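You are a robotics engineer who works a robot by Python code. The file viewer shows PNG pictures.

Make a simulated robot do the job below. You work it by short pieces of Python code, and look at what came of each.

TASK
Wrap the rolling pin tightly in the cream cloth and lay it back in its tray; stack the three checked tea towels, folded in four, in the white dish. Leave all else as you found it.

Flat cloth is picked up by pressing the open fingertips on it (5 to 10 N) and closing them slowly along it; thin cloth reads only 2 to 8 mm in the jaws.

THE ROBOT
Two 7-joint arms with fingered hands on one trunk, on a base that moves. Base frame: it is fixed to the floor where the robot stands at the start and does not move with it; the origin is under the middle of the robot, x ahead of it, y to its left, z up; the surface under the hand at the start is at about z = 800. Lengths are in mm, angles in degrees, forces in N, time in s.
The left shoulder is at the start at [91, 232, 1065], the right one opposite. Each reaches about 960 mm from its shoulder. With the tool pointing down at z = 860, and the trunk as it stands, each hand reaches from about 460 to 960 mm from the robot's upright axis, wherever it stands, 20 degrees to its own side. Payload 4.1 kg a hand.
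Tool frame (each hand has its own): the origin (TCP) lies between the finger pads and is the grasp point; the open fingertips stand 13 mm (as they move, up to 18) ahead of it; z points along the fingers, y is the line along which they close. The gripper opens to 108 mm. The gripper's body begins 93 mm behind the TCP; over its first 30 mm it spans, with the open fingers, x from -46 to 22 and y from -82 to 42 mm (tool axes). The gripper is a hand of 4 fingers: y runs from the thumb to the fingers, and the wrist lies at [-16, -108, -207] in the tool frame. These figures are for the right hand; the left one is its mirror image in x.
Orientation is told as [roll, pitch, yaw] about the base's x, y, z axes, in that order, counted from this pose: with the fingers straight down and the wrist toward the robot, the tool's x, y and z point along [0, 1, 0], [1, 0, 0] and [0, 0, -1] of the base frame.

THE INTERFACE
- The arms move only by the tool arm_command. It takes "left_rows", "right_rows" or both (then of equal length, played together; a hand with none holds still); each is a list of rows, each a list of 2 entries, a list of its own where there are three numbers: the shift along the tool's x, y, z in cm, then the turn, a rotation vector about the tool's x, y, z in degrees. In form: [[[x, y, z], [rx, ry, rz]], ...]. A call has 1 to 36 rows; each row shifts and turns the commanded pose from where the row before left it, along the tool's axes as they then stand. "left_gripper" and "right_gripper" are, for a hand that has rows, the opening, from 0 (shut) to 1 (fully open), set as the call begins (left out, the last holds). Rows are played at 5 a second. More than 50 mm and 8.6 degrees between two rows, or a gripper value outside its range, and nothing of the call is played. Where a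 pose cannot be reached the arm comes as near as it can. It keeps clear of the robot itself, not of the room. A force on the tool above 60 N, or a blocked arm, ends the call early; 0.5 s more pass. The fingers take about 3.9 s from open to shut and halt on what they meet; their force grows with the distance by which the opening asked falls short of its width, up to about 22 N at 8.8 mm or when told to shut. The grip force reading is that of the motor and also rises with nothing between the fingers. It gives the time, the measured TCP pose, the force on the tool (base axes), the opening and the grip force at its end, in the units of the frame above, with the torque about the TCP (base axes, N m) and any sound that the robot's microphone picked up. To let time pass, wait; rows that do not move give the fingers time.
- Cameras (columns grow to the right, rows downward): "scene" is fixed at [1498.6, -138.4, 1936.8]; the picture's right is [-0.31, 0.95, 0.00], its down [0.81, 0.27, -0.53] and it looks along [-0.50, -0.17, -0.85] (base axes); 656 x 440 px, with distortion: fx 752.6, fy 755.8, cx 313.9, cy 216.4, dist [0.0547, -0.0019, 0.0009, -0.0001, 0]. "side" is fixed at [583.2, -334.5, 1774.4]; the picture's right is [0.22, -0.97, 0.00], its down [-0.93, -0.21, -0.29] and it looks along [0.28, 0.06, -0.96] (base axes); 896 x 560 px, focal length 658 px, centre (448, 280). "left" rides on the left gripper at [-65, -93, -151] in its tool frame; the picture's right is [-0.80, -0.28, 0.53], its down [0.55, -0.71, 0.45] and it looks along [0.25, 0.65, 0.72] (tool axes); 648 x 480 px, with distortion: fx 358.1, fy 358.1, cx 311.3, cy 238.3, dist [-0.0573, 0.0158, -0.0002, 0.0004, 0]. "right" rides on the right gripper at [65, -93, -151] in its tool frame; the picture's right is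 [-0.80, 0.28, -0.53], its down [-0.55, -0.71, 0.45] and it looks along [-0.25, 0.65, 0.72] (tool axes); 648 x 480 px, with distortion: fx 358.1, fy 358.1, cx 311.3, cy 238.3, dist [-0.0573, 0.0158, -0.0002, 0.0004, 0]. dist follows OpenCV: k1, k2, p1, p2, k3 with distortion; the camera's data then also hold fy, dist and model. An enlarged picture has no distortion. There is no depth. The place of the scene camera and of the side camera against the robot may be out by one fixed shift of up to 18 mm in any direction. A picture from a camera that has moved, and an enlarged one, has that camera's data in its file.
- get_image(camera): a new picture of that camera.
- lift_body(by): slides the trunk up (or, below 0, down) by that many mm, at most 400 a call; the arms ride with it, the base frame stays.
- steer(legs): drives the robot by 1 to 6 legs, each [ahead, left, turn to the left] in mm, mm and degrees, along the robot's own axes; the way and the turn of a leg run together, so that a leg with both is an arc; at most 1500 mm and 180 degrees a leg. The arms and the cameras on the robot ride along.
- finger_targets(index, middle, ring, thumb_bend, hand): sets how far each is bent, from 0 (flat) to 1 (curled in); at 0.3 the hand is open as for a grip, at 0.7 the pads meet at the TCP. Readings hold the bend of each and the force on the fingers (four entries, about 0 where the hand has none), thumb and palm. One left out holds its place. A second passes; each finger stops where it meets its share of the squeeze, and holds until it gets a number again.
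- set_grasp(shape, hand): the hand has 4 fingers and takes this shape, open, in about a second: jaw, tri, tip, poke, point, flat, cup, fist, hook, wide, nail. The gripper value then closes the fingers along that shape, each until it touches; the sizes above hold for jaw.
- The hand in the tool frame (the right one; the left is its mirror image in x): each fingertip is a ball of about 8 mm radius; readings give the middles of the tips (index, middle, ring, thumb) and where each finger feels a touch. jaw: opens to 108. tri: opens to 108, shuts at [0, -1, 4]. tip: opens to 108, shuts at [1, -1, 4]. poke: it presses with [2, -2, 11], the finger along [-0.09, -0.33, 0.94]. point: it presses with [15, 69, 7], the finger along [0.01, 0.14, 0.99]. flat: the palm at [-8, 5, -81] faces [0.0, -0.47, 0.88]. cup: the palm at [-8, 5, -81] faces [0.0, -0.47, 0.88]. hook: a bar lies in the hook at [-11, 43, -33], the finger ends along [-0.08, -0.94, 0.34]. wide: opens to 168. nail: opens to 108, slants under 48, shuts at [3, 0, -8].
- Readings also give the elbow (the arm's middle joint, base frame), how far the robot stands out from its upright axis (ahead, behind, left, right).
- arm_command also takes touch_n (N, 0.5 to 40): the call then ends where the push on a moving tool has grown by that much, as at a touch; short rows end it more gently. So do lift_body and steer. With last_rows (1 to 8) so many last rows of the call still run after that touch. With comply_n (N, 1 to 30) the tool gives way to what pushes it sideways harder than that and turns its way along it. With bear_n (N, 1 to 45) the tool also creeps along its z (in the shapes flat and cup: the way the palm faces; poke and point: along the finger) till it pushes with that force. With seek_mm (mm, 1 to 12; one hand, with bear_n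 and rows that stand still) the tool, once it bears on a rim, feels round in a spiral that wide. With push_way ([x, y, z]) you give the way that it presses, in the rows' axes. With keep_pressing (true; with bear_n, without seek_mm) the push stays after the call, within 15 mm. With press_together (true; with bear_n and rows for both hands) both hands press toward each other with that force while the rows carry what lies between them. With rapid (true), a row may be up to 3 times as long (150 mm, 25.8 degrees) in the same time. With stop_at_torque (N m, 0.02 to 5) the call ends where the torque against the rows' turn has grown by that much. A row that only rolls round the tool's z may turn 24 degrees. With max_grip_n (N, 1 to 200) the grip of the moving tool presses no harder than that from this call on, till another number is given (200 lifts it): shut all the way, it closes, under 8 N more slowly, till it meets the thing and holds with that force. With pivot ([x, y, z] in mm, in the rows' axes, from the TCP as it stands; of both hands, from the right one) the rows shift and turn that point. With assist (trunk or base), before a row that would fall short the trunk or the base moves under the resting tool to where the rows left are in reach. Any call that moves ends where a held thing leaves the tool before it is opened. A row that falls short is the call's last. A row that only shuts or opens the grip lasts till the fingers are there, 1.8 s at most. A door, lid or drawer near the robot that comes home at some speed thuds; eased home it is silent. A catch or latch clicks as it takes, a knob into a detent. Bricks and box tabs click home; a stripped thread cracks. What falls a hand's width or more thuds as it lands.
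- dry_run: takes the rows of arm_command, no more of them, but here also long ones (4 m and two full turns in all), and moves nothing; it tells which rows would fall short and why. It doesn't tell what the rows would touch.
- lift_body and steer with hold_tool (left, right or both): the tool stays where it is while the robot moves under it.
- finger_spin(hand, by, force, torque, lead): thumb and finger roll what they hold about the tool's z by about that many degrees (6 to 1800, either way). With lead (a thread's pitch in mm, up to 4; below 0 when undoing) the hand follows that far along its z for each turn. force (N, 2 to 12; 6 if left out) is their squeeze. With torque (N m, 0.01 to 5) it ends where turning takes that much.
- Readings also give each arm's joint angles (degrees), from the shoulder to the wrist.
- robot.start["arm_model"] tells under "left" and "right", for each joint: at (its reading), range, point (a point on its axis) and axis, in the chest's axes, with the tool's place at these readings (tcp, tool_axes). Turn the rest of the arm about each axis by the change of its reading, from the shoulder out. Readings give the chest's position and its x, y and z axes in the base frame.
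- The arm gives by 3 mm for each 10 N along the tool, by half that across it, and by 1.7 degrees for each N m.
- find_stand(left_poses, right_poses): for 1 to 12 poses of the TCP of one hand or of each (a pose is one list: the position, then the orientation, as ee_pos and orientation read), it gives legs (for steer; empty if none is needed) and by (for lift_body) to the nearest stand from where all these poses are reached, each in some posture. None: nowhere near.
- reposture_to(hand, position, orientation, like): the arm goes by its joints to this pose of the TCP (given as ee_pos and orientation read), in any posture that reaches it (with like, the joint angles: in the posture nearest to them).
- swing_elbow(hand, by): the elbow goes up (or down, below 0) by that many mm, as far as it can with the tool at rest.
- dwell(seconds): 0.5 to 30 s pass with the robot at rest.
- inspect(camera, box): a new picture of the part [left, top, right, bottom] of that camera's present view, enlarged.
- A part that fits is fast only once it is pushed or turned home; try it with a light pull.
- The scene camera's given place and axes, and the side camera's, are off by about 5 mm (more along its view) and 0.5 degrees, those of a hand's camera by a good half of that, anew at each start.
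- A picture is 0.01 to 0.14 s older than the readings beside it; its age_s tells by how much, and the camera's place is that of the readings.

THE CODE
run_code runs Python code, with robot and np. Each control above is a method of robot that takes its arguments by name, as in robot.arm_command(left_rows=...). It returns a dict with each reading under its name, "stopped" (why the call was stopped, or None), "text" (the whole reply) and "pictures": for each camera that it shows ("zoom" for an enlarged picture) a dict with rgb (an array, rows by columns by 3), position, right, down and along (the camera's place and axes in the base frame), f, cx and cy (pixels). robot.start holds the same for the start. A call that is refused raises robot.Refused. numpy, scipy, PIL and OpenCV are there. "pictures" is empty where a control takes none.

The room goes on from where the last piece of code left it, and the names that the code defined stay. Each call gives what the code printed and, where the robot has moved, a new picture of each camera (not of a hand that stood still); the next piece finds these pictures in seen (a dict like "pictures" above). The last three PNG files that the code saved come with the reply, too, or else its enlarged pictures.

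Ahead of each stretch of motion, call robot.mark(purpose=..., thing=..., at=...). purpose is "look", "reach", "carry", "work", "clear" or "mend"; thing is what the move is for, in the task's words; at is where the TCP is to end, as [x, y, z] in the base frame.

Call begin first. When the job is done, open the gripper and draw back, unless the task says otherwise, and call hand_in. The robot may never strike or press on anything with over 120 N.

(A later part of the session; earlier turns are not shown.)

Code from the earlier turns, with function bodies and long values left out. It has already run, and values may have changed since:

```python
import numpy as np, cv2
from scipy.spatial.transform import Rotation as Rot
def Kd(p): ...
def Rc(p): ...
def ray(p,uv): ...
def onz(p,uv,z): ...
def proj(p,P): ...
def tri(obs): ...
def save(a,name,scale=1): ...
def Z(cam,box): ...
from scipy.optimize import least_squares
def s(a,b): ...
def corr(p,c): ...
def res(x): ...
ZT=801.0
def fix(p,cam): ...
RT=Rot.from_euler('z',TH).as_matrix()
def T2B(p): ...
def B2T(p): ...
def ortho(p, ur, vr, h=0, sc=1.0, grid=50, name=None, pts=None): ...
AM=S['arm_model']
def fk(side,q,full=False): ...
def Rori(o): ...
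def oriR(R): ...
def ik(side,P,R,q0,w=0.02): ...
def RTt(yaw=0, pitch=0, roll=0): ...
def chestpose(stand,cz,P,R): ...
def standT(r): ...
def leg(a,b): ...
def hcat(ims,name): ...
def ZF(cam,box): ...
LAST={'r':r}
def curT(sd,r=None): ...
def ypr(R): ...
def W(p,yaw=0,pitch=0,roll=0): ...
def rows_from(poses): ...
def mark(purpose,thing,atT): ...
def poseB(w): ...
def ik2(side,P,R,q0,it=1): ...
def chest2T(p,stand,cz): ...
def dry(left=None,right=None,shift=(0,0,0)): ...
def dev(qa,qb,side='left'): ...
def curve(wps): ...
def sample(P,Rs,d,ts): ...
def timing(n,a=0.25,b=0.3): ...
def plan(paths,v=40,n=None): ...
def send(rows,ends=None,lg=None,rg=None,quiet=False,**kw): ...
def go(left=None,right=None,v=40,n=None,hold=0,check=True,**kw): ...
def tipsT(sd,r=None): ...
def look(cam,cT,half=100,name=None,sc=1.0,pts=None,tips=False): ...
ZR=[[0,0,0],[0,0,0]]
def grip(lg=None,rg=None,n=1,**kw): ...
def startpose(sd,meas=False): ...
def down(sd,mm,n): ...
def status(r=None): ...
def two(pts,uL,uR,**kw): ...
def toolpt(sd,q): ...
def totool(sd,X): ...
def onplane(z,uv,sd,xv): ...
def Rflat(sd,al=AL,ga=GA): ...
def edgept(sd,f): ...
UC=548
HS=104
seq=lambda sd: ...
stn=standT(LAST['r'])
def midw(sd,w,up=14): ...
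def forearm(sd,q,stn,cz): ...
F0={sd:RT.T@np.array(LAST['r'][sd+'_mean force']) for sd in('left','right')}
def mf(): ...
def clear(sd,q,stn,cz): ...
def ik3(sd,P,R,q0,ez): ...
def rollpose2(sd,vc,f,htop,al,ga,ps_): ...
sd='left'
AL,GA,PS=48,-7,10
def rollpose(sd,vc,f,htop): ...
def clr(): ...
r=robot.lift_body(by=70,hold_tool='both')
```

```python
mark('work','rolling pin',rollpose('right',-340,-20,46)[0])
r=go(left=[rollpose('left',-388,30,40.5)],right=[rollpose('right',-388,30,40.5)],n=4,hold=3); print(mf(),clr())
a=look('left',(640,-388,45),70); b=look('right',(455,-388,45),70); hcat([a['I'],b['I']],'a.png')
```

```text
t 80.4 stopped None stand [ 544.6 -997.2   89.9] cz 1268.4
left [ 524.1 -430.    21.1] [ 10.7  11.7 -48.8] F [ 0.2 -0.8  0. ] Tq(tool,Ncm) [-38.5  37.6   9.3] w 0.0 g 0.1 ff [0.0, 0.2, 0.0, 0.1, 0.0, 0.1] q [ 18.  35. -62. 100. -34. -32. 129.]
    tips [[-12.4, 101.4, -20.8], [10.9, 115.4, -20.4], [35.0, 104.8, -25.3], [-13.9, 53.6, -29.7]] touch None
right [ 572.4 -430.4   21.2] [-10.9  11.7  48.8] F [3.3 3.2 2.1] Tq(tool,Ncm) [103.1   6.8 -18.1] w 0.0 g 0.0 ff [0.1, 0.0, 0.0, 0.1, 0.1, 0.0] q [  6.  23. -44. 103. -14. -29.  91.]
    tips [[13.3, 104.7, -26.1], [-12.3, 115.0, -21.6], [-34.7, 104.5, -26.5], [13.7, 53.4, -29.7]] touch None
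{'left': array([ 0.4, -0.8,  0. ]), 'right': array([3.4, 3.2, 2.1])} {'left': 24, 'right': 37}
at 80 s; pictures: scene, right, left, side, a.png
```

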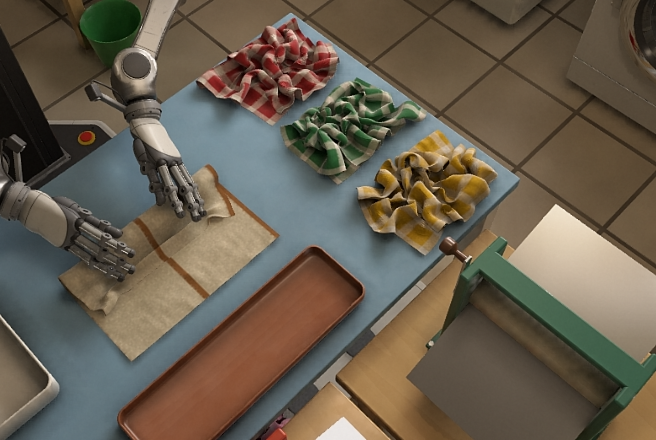

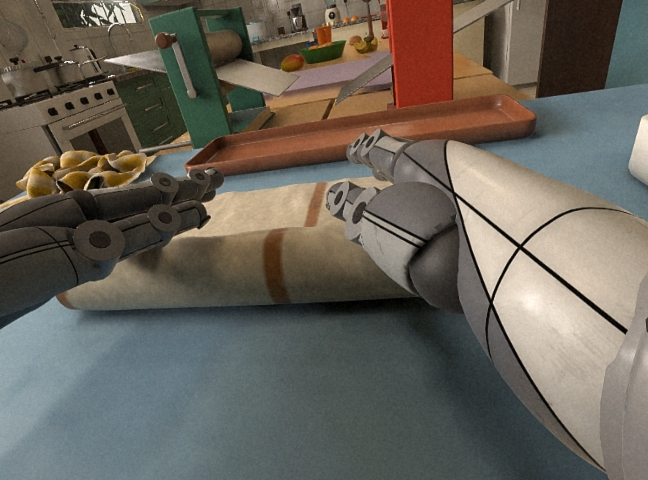

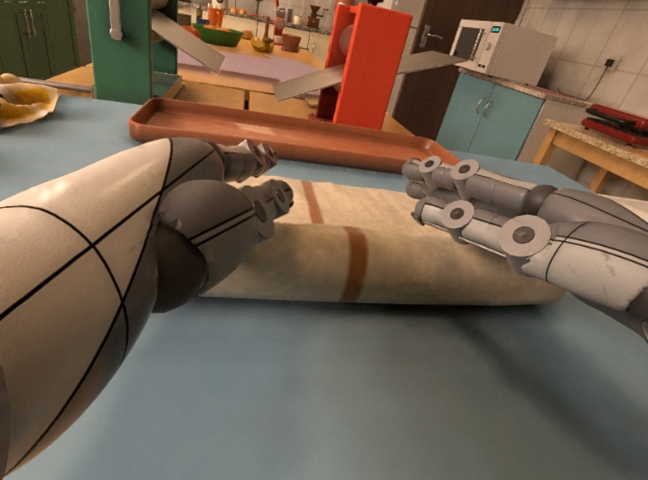

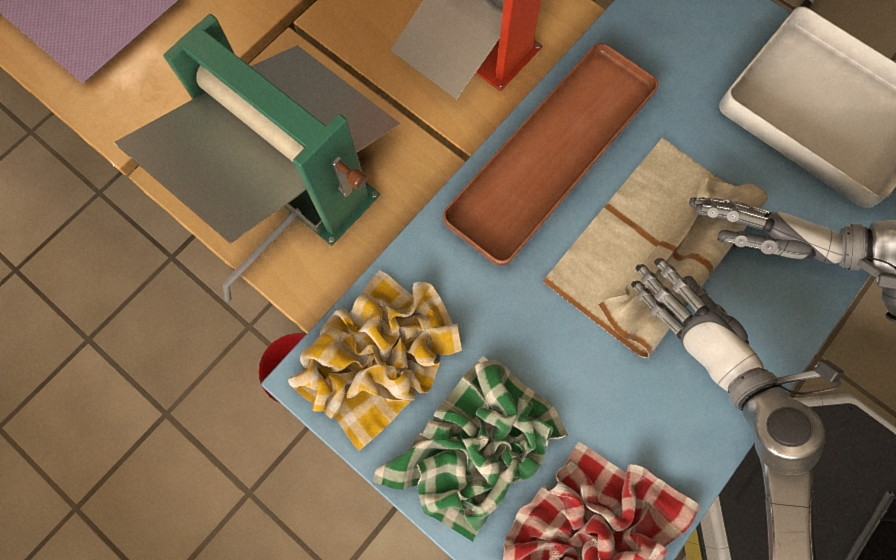

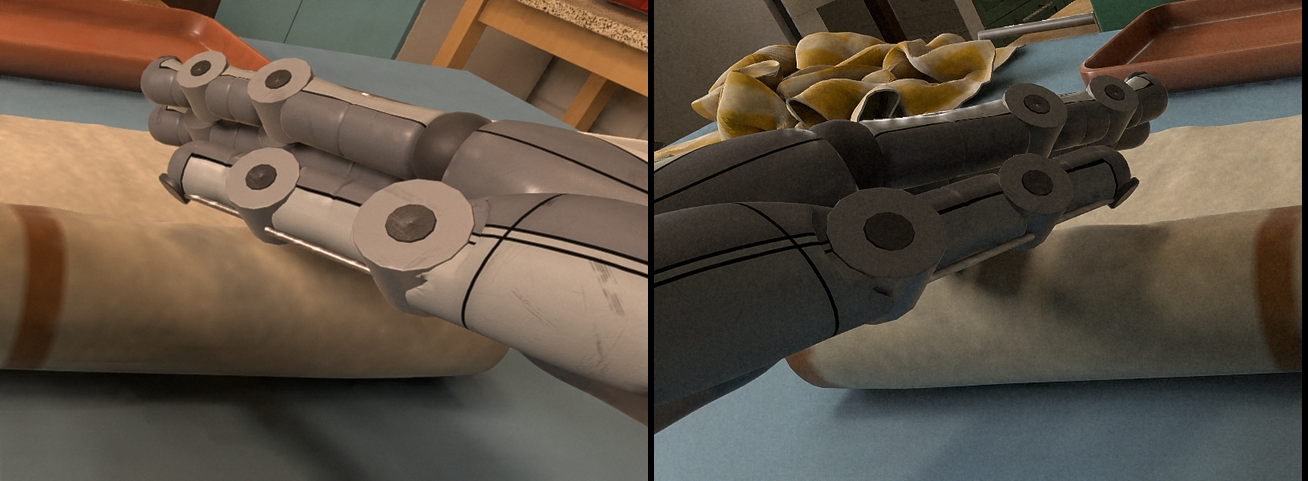

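```python
r=send({'left':down('left',3.5,2)+[ZR]*3,'right':down('right',3.5,2)+[ZR]*3}); print(mf(),clr())
def htop_of(sd,vc,f):
    return 40+curT(sd)[0][2]-rollpose(sd,vc,f,40)[0][2]
print([htop_of(sd,-388,30) for sd in('left','right')])
a=look('side',(450,-388,40),70); b=look('scene',(650,-388,40),80,sc=560/440); hcat([a['I'],b['I']],'b.png')
```

```text
t 81.5 stopped None stand [ 544.6 -997.2   89.9] cz 1268.4
left [ 524.  -430.2   18.1] [ 10.7  11.9 -48.5] F [ 0.  -1.   2.4] Tq(tool,Ncm) [-37.3  45.1  27.2] w 0.0 g 0.1 ff [0.0, 0.0, 0.0, 0.0, 0.0, 0.0] q [ 18.  35. -62.  99. -34. -32. 129.]
    tips [[-12.4, 101.4, -20.8], [10.9, 115.4, -20.4], [34.4, 106.4, -26.2], [-13.9, 53.6, -29.7]] touch None
right [ 572.2 -430.5   18.2] [-10.7  11.9  48.6] F [2.1 4.1 4.1] Tq(tool,Ncm) [ 97.2  -3.4 -23.8] w 0.0 g 0.0 ff [0.0, 0.1, 0.0, 0.2, 0.0, 0.0] q [  6.  23. -44. 103. -15. -29.  91.]
    tips [[13.3, 104.7, -26.1], [-12.3, 115.0, -21.6], [-34.7, 104.5, -26.5], [13.7, 53.4, -29.7]] touch None
{'left': array([-0.2, -0.8,  2.2]), 'right': array([2.4, 4. , 3.7])} {'left': 21, 'right': 34}
[np.float64(38.04652570369866), np.float64(38.14652570369868)]
at 82 s; pictures: scene, right, left, side, b.png
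```

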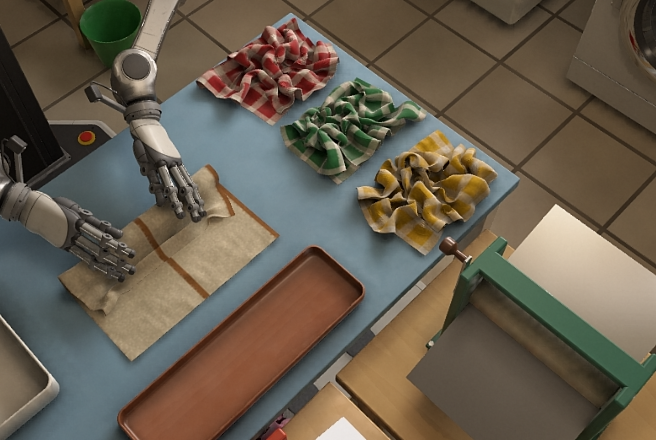

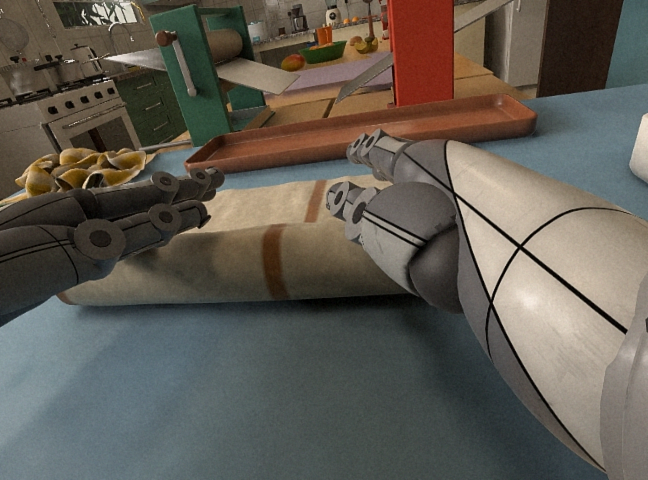

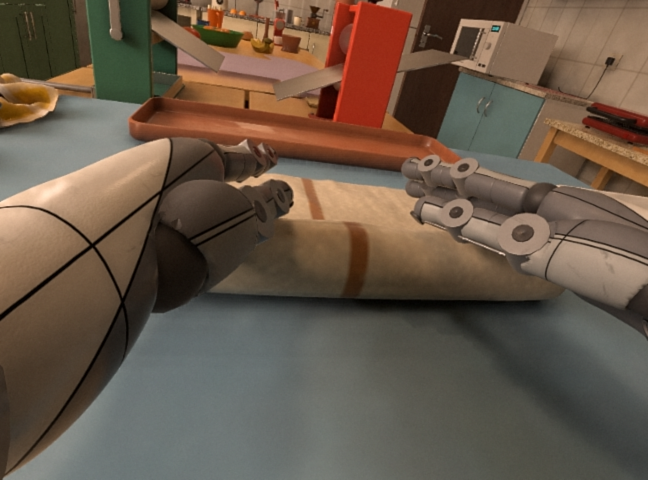

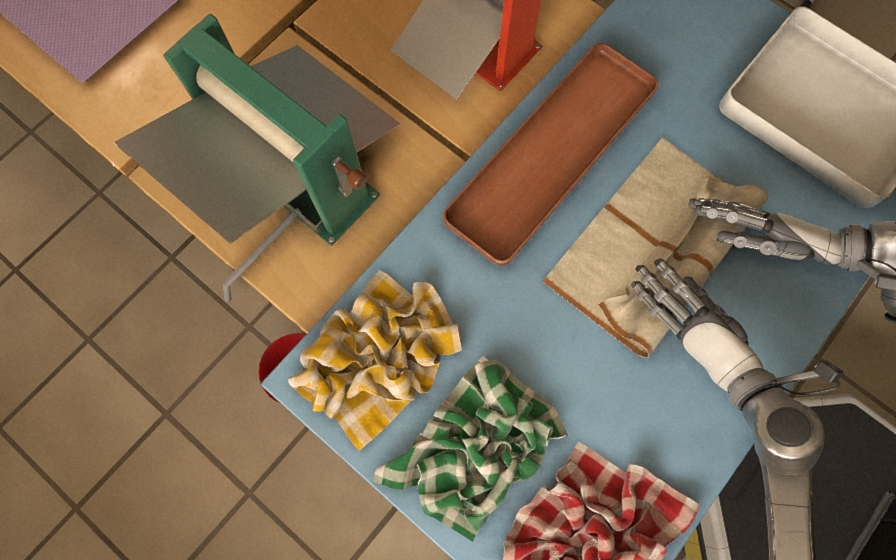

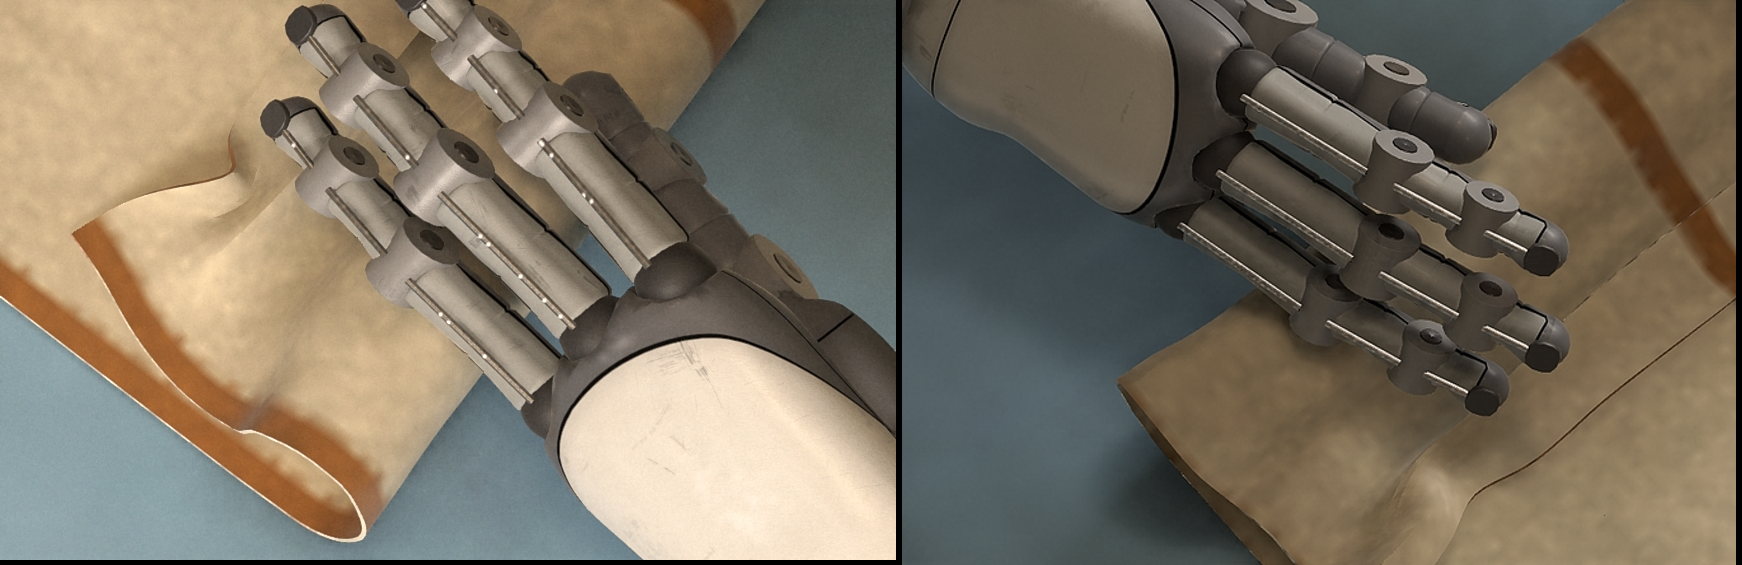

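```python
def stroke(v0,f0,v1,h0,h1,n,hold=2,dl=0,dr=0,**kw):
    ts=timing(n,0.2,0.2); rows={}; ends={}
    for sd in('left','right'):
        ps_=[rollpose(sd,v0+(v1-v0)*t,f0-(v1-v0)*t/0.985,h0+(h1-h0)*min(1,t*4 if abs(h1-h0)<3 else t)) for t in ts]
        ex=dl if sd=='left' else dr
        ps_=[(p+[0,ex*t,0],R) for (p,R),t in zip(ps_,ts)]
        rows[sd]=rows_from(ps_)+[ZR]*hold
    d=robot.dry_run(**{sd+'_rows':rr for sd,rr in rows.items()})
    if 'fall short' in d['text']: print('NOT RUN:',d['text']); raise RuntimeError('short')
    r=send(rows,None,**kw)
    if not r['stopped'] and hold>=2: print(mf())
    print(clr()); return r
def views(vc):
    a=look('side',(548,vc+20,20),180); b=look('scene',(548,vc+20,20),175,sc=560/440); hcat([a['I'],b['I']],'b.png')
    hcat([ortho(p,(360,740),(vc-60,vc+160),h=21,sc=2,grid=20) for p in (a,b)],'a.png')
r=stroke(-388,30,-428,38,36.5,9)
views(-428)
```

```text
t 84.2 stopped None stand [ 544.6 -997.2   89.9] cz 1270.4
left [ 523.5 -507.4   29.3] [ 10.7  12.1 -48.6] F [-0.5  0.8  1.4] Tq(tool,Ncm) [-31.8  24.9  51.9] w 0.0 g 0.0 ff [0.0, 0.0, 0.1, 0.0, 0.0, 0.1] q [ 11.  37. -64. 110. -40. -37. 128.]
    tips [[-12.4, 101.4, -20.8], [10.9, 115.4, -20.4], [34.8, 104.9, -26.4], [-13.9, 53.6, -29.7]] touch None
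right [ 572.1 -507.7   28.1] [-10.8  11.7  48.8] F [2.7 3.5 1.1] Tq(tool,Ncm) [83.9 33.  -3.8] w 0.0 g 0.1 ff [0.0, 0.0, 0.0, 0.0, 0.0, 0.1] q [ -5.  23. -45. 113. -20. -31.  89.]
    tips [[13.3, 104.7, -26.1], [-12.3, 115.0, -21.6], [-35.1, 107.2, -29.1], [14.5, 54.2, -30.5]] touch None
{'left': array([-0.6,  0.7,  1.4]), 'right': array([2.6, 3.2, 0.9])}
{'left': 31, 'right': 44}
at 84 s; pictures: scene, right, left, side, b.png, a.png
```

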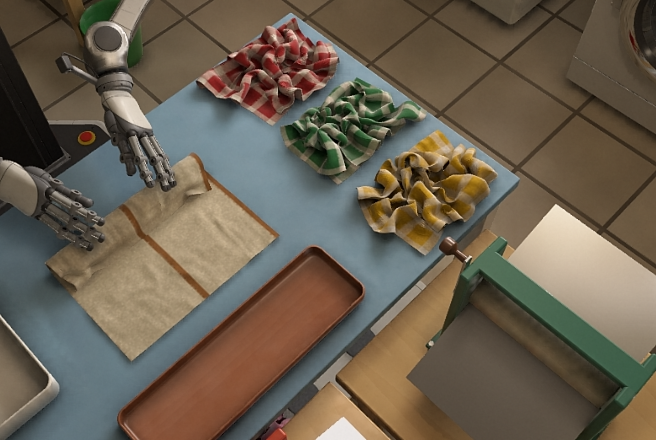

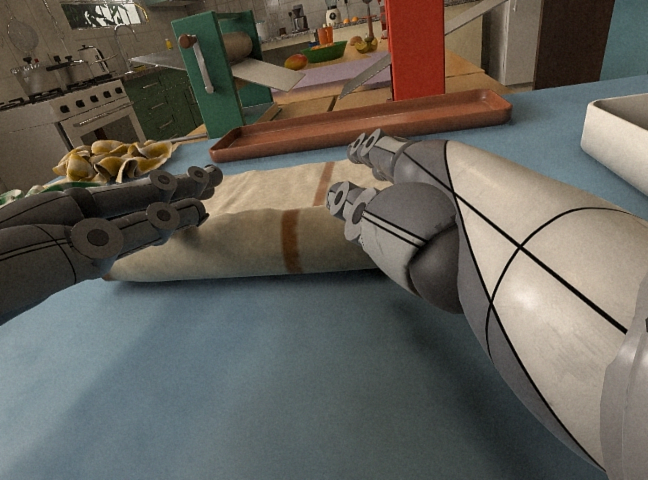

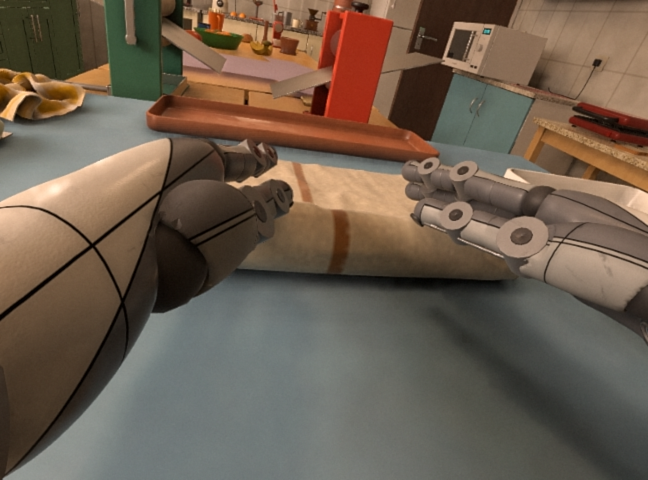

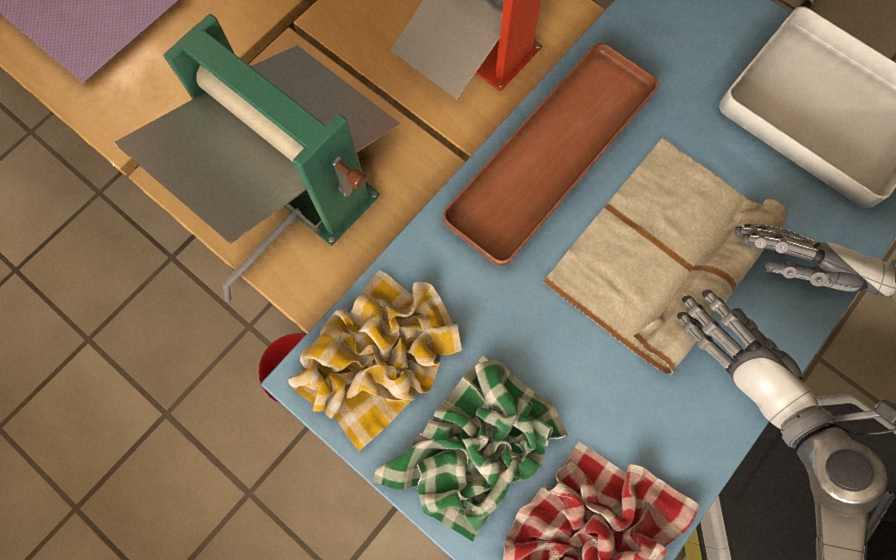

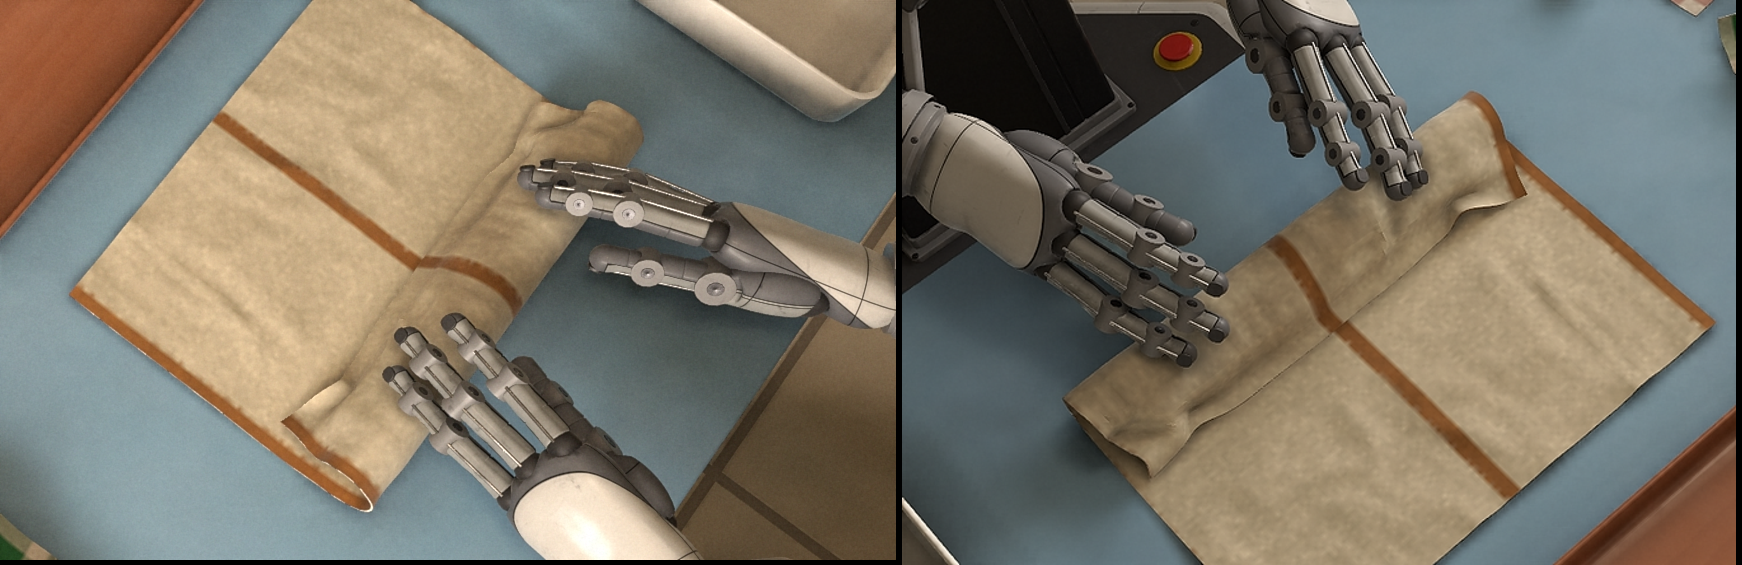

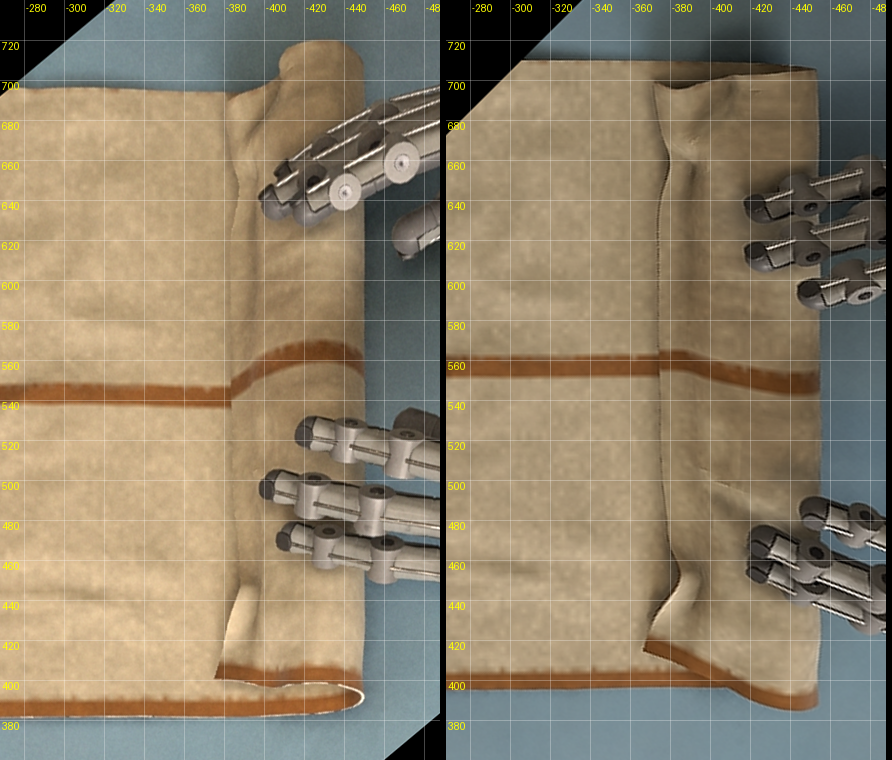

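```python
r=stroke(-428,70.6,-443,36.5,35,5)
views(-443)
```

```text
t 85.9 stopped None stand [ 544.6 -997.2   89.9] cz 1270.8
left [ 523.6 -536.5   32.5] [ 10.7  12.3 -48.5] F [-0.7  0.9  2.1] Tq(tool,Ncm) [-40.7  23.4  61.4] w 0.0 g 0.0 ff [0.0, 0.0, 0.2, 0.0, 0.0, 0.0] q [  7.  37. -64. 113. -42. -38. 127.]
    tips [[-12.4, 101.4, -20.8], [10.9, 115.4, -20.4], [35.1, 106.5, -26.7], [-13.9, 53.6, -29.7]] touch None
right [ 572.4 -537.    31.3] [-10.8  12.3  48.6] F [3.7 3.  5.4] Tq(tool,Ncm) [ 51.8  19.2 -23.2] w 0.0 g 0.1 ff [0.1, 0.1, 0.3, 0.0, 0.0, 0.1] q [ -9.  23. -46. 116. -24. -31.  90.]
    tips [[13.3, 104.7, -26.1], [-12.3, 115.0, -21.6], [-35.0, 105.5, -25.6], [14.5, 54.2, -30.5]] touch None
{'left': array([-0.8,  0.4,  2.1]), 'right': array([3.7, 3.5, 5.2])}
{'left': 33, 'right': 46}
at 86 s; pictures: scene, right, left, side, b.png, a.png
```

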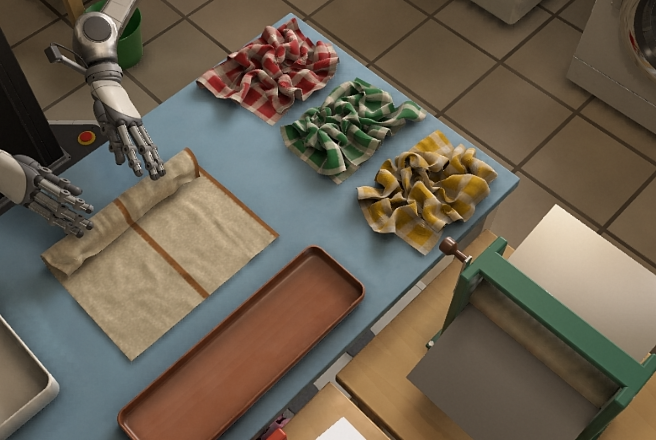

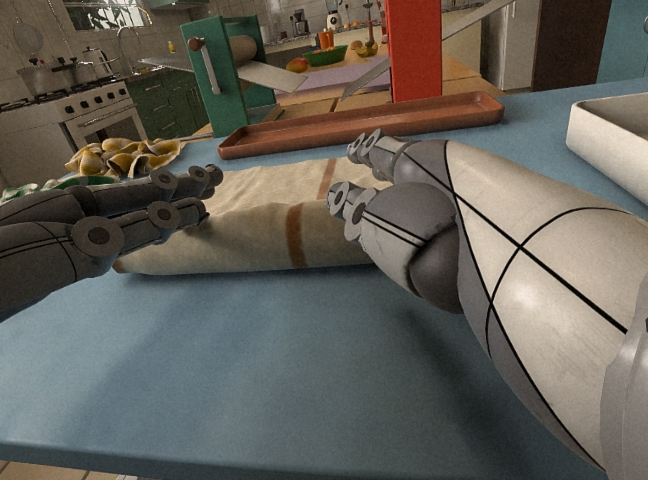

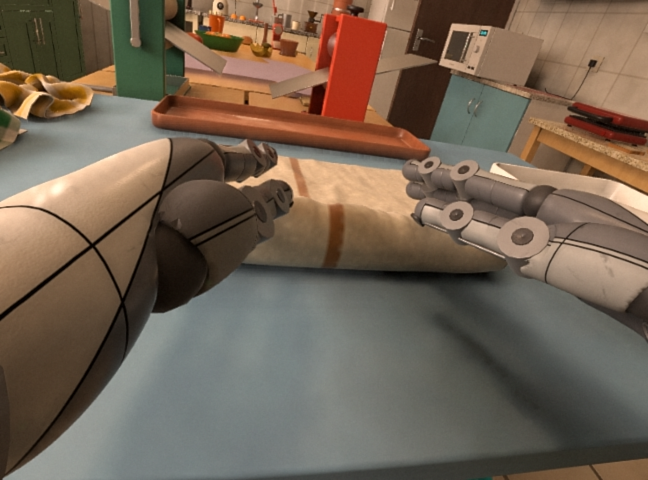

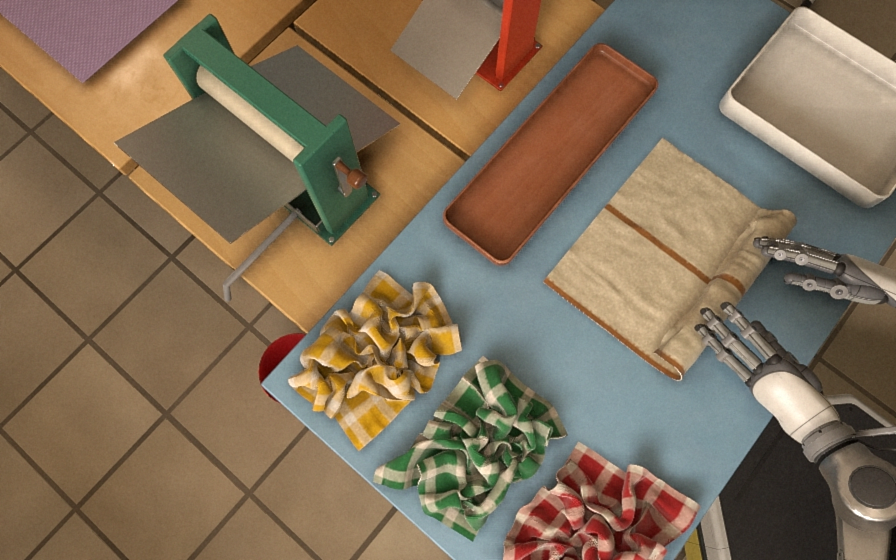

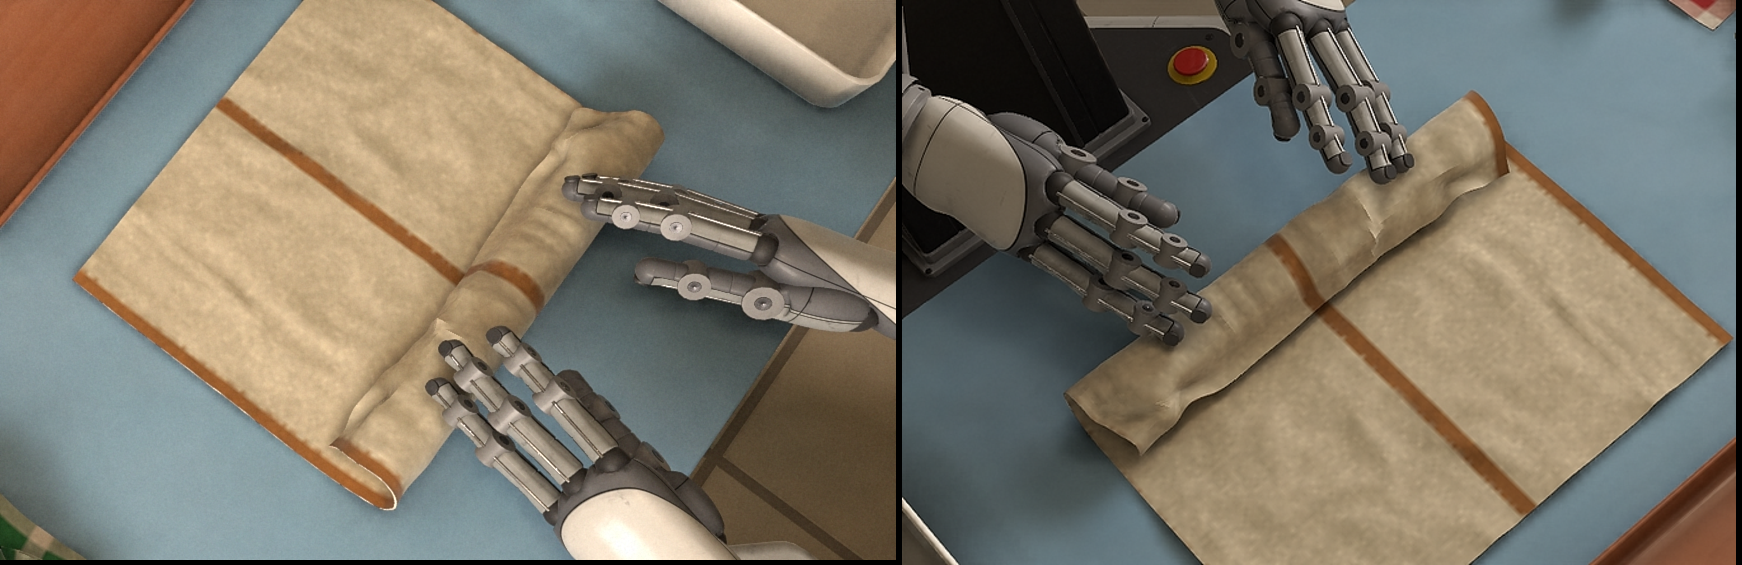

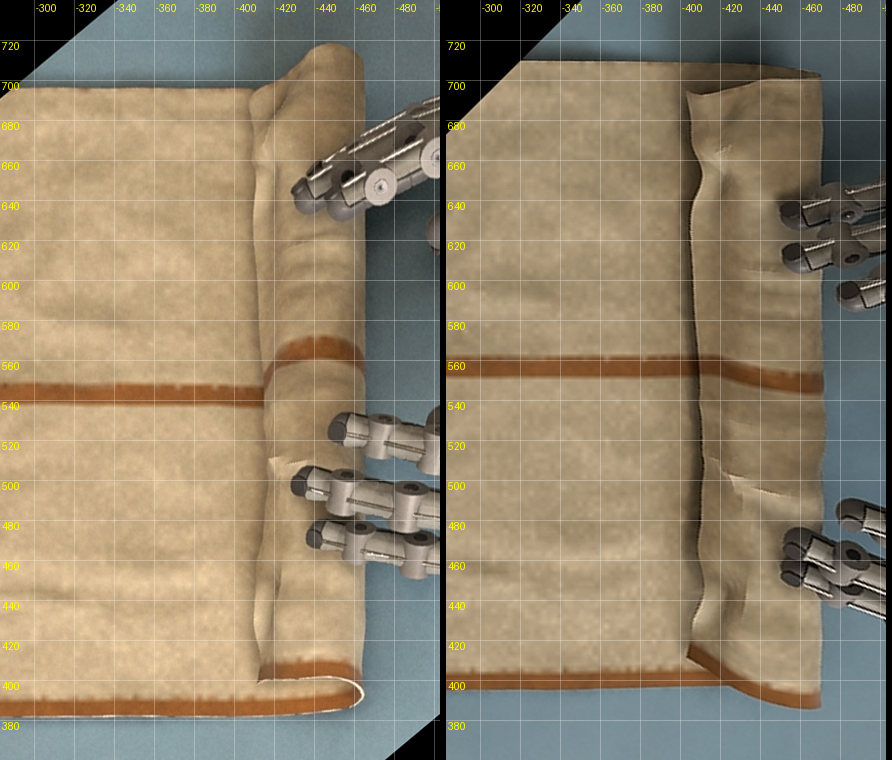

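```python
r=stroke(-443,85.8,-403,35,35,9)
views(-403)
```

```text
t 89.8 stopped None stand [ 544.6 -997.2   89.9] cz 1271.1
left [ 522.2 -458.8   22.2] [ 10.6  12.8 -48. ] F [-1.8 -0.4  8.5] Tq(tool,Ncm) [-57.4  51.3  67.4] w 0.0 g 0.0 ff [0.0, 0.0, 0.1, 0.0, 0.1, 0.0] q [ 15.  36. -63. 103. -37. -34. 129.]
    tips [[-12.4, 101.4, -20.8], [10.9, 115.4, -20.4], [36.5, 106.4, -28.6], [-13.9, 53.6, -29.7]] touch None
right [ 572.  -459.8   20.9] [-10.7  12.6  48.2] F [3.4 2.2 7.8] Tq(tool,Ncm) [ 56.  -28.  -45.2] w 0.0 g 0.0 ff [0.1, 0.0, 0.5, 0.1, 0.0, 0.1] q [  2.  22. -44. 106. -18. -29.  90.]
    tips [[13.3, 104.7, -26.1], [-12.3, 115.0, -21.6], [-36.0, 105.7, -26.9], [14.5, 54.2, -30.5]] touch [None, None, [-40.0, 72.3, -48.9], None]
{'left': array([-1.1, -0.7,  7. ]), 'right': array([5. , 2.9, 8.4])}
{'left': 23, 'right': 35}
at 90 s; pictures: scene, right, left, side, b.png, a.png
```

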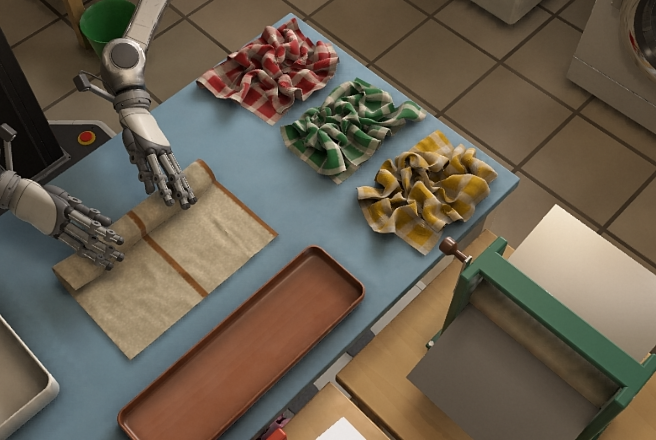

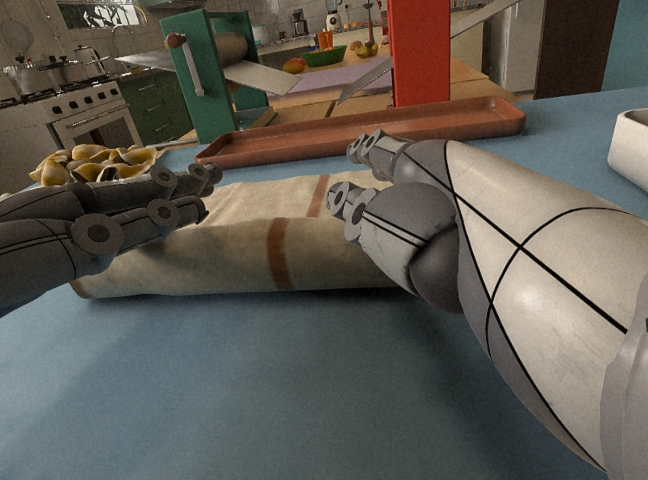

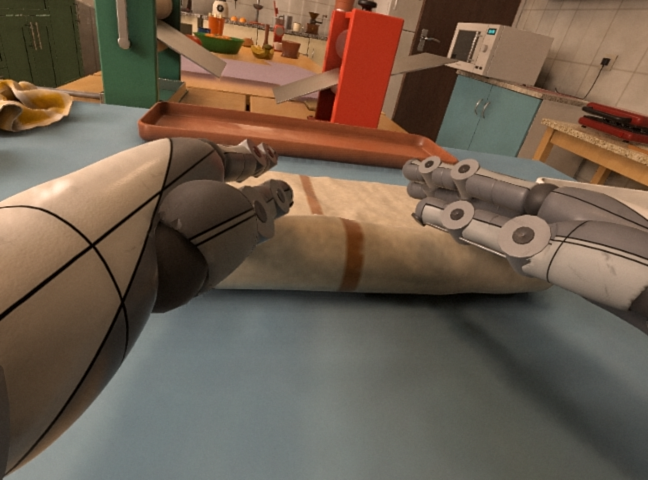

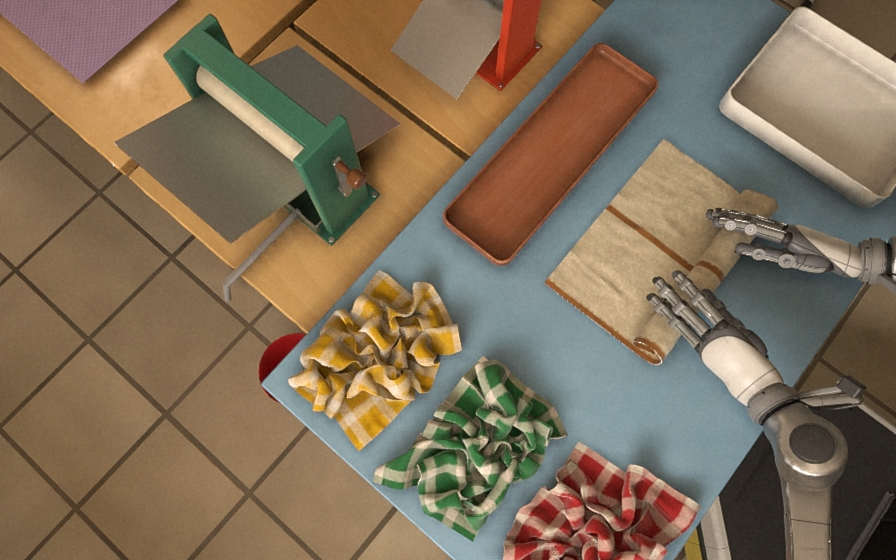

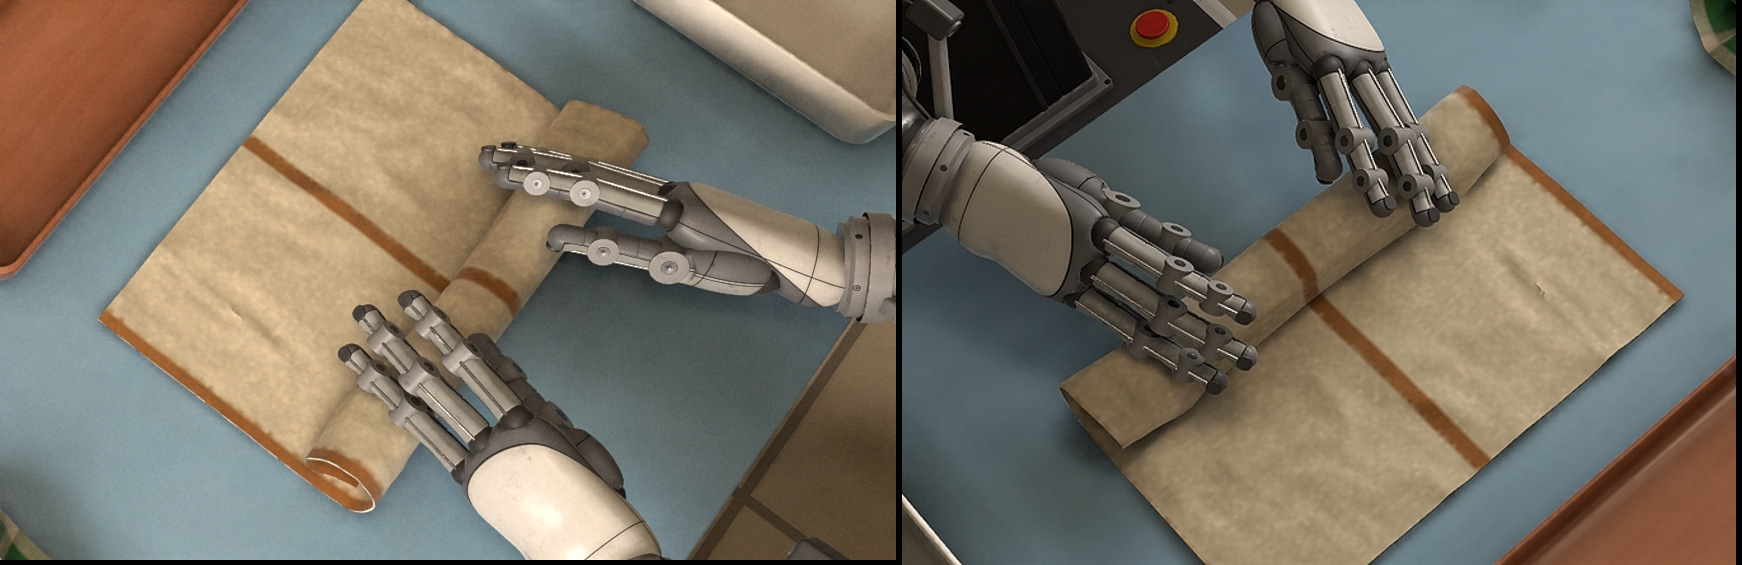

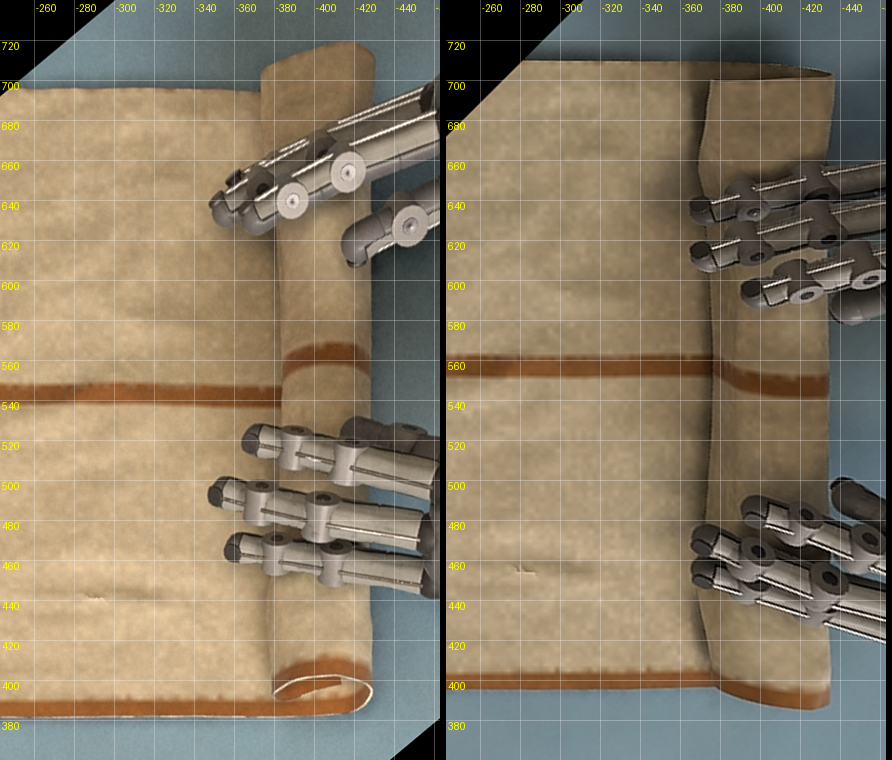

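```python
def pred(sd,w):
    r=LAST['r']; q=np.array(r[sd+'_joint angles']); cz=r['chest position'][2]
    p_,R_=chestpose(standT(r),cz,*w); q,e_=ik(sd,p_,R_,q); return round(clear(sd,q,standT(r),cz)),round(e_,1),q.round(0)
for f1 in (0,-15): 
    v1=-403+(45.2-f1)*0.985; print(v1,[pred(sd,rollpose(sd,v1,f1,38.5)) for sd in('left','right')])
r=stroke(-403,45.2,-348,35,37.5,11)
views(-348)
```

```text
-358.478 [(11, np.float64(0.0), array([ 23.,  31., -60.,  89., -32., -25., 131.])), (24, np.float64(0.0), array([ 12.,  21., -43.,  93., -10., -25.,  91.]))]
-343.703 [(7, np.float64(0.0), array([ 25.,  30., -59.,  83., -31., -22., 131.])), (21, np.float64(0.0), array([ 16.,  20., -43.,  87.,  -9., -22.,  91.]))]
t 93.2 stopped None stand [ 544.6 -997.2   89.9] cz 1270.8
left [ 522.8 -352.5   10.2] [ 10.4  12.1 -47.5] F [ 1.2 -0.6  8.2] Tq(tool,Ncm) [-50.4  83.4  31.6] w 0.0 g 0.1 ff [0.0, 0.0, 0.1, 0.1, 0.0, 0.2] q [ 26.  31. -61.  86. -30. -25. 130.]
    tips [[-11.4, 101.0, -22.6], [10.9, 115.4, -20.4], [36.3, 104.5, -25.2], [-13.9, 53.6, -29.7]] touch None
right [ 571.9 -353.1   10.1] [-10.6  12.2  47.8] F [3.4 1.1 8.8] Tq(tool,Ncm) [ 67.1 -50.5 -26.1] w 0.0 g 0.0 ff [0.1, 0.0, 0.0, 0.0, 0.0, 0.2] q [ 15.  21. -43.  90.  -9. -25.  90.]
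    tips [[13.3, 104.7, -26.1], [-12.3, 115.0, -21.6], [-36.6, 104.7, -25.6], [14.5, 54.2, -30.5]] touch None
{'left': array([ 1.4, -0.8,  8.2]), 'right': array([3.4, 1.9, 8.9])}
{'left': 15, 'right': 28}
at 93 s; pictures: scene, right, left, side, b.png, a.png
```

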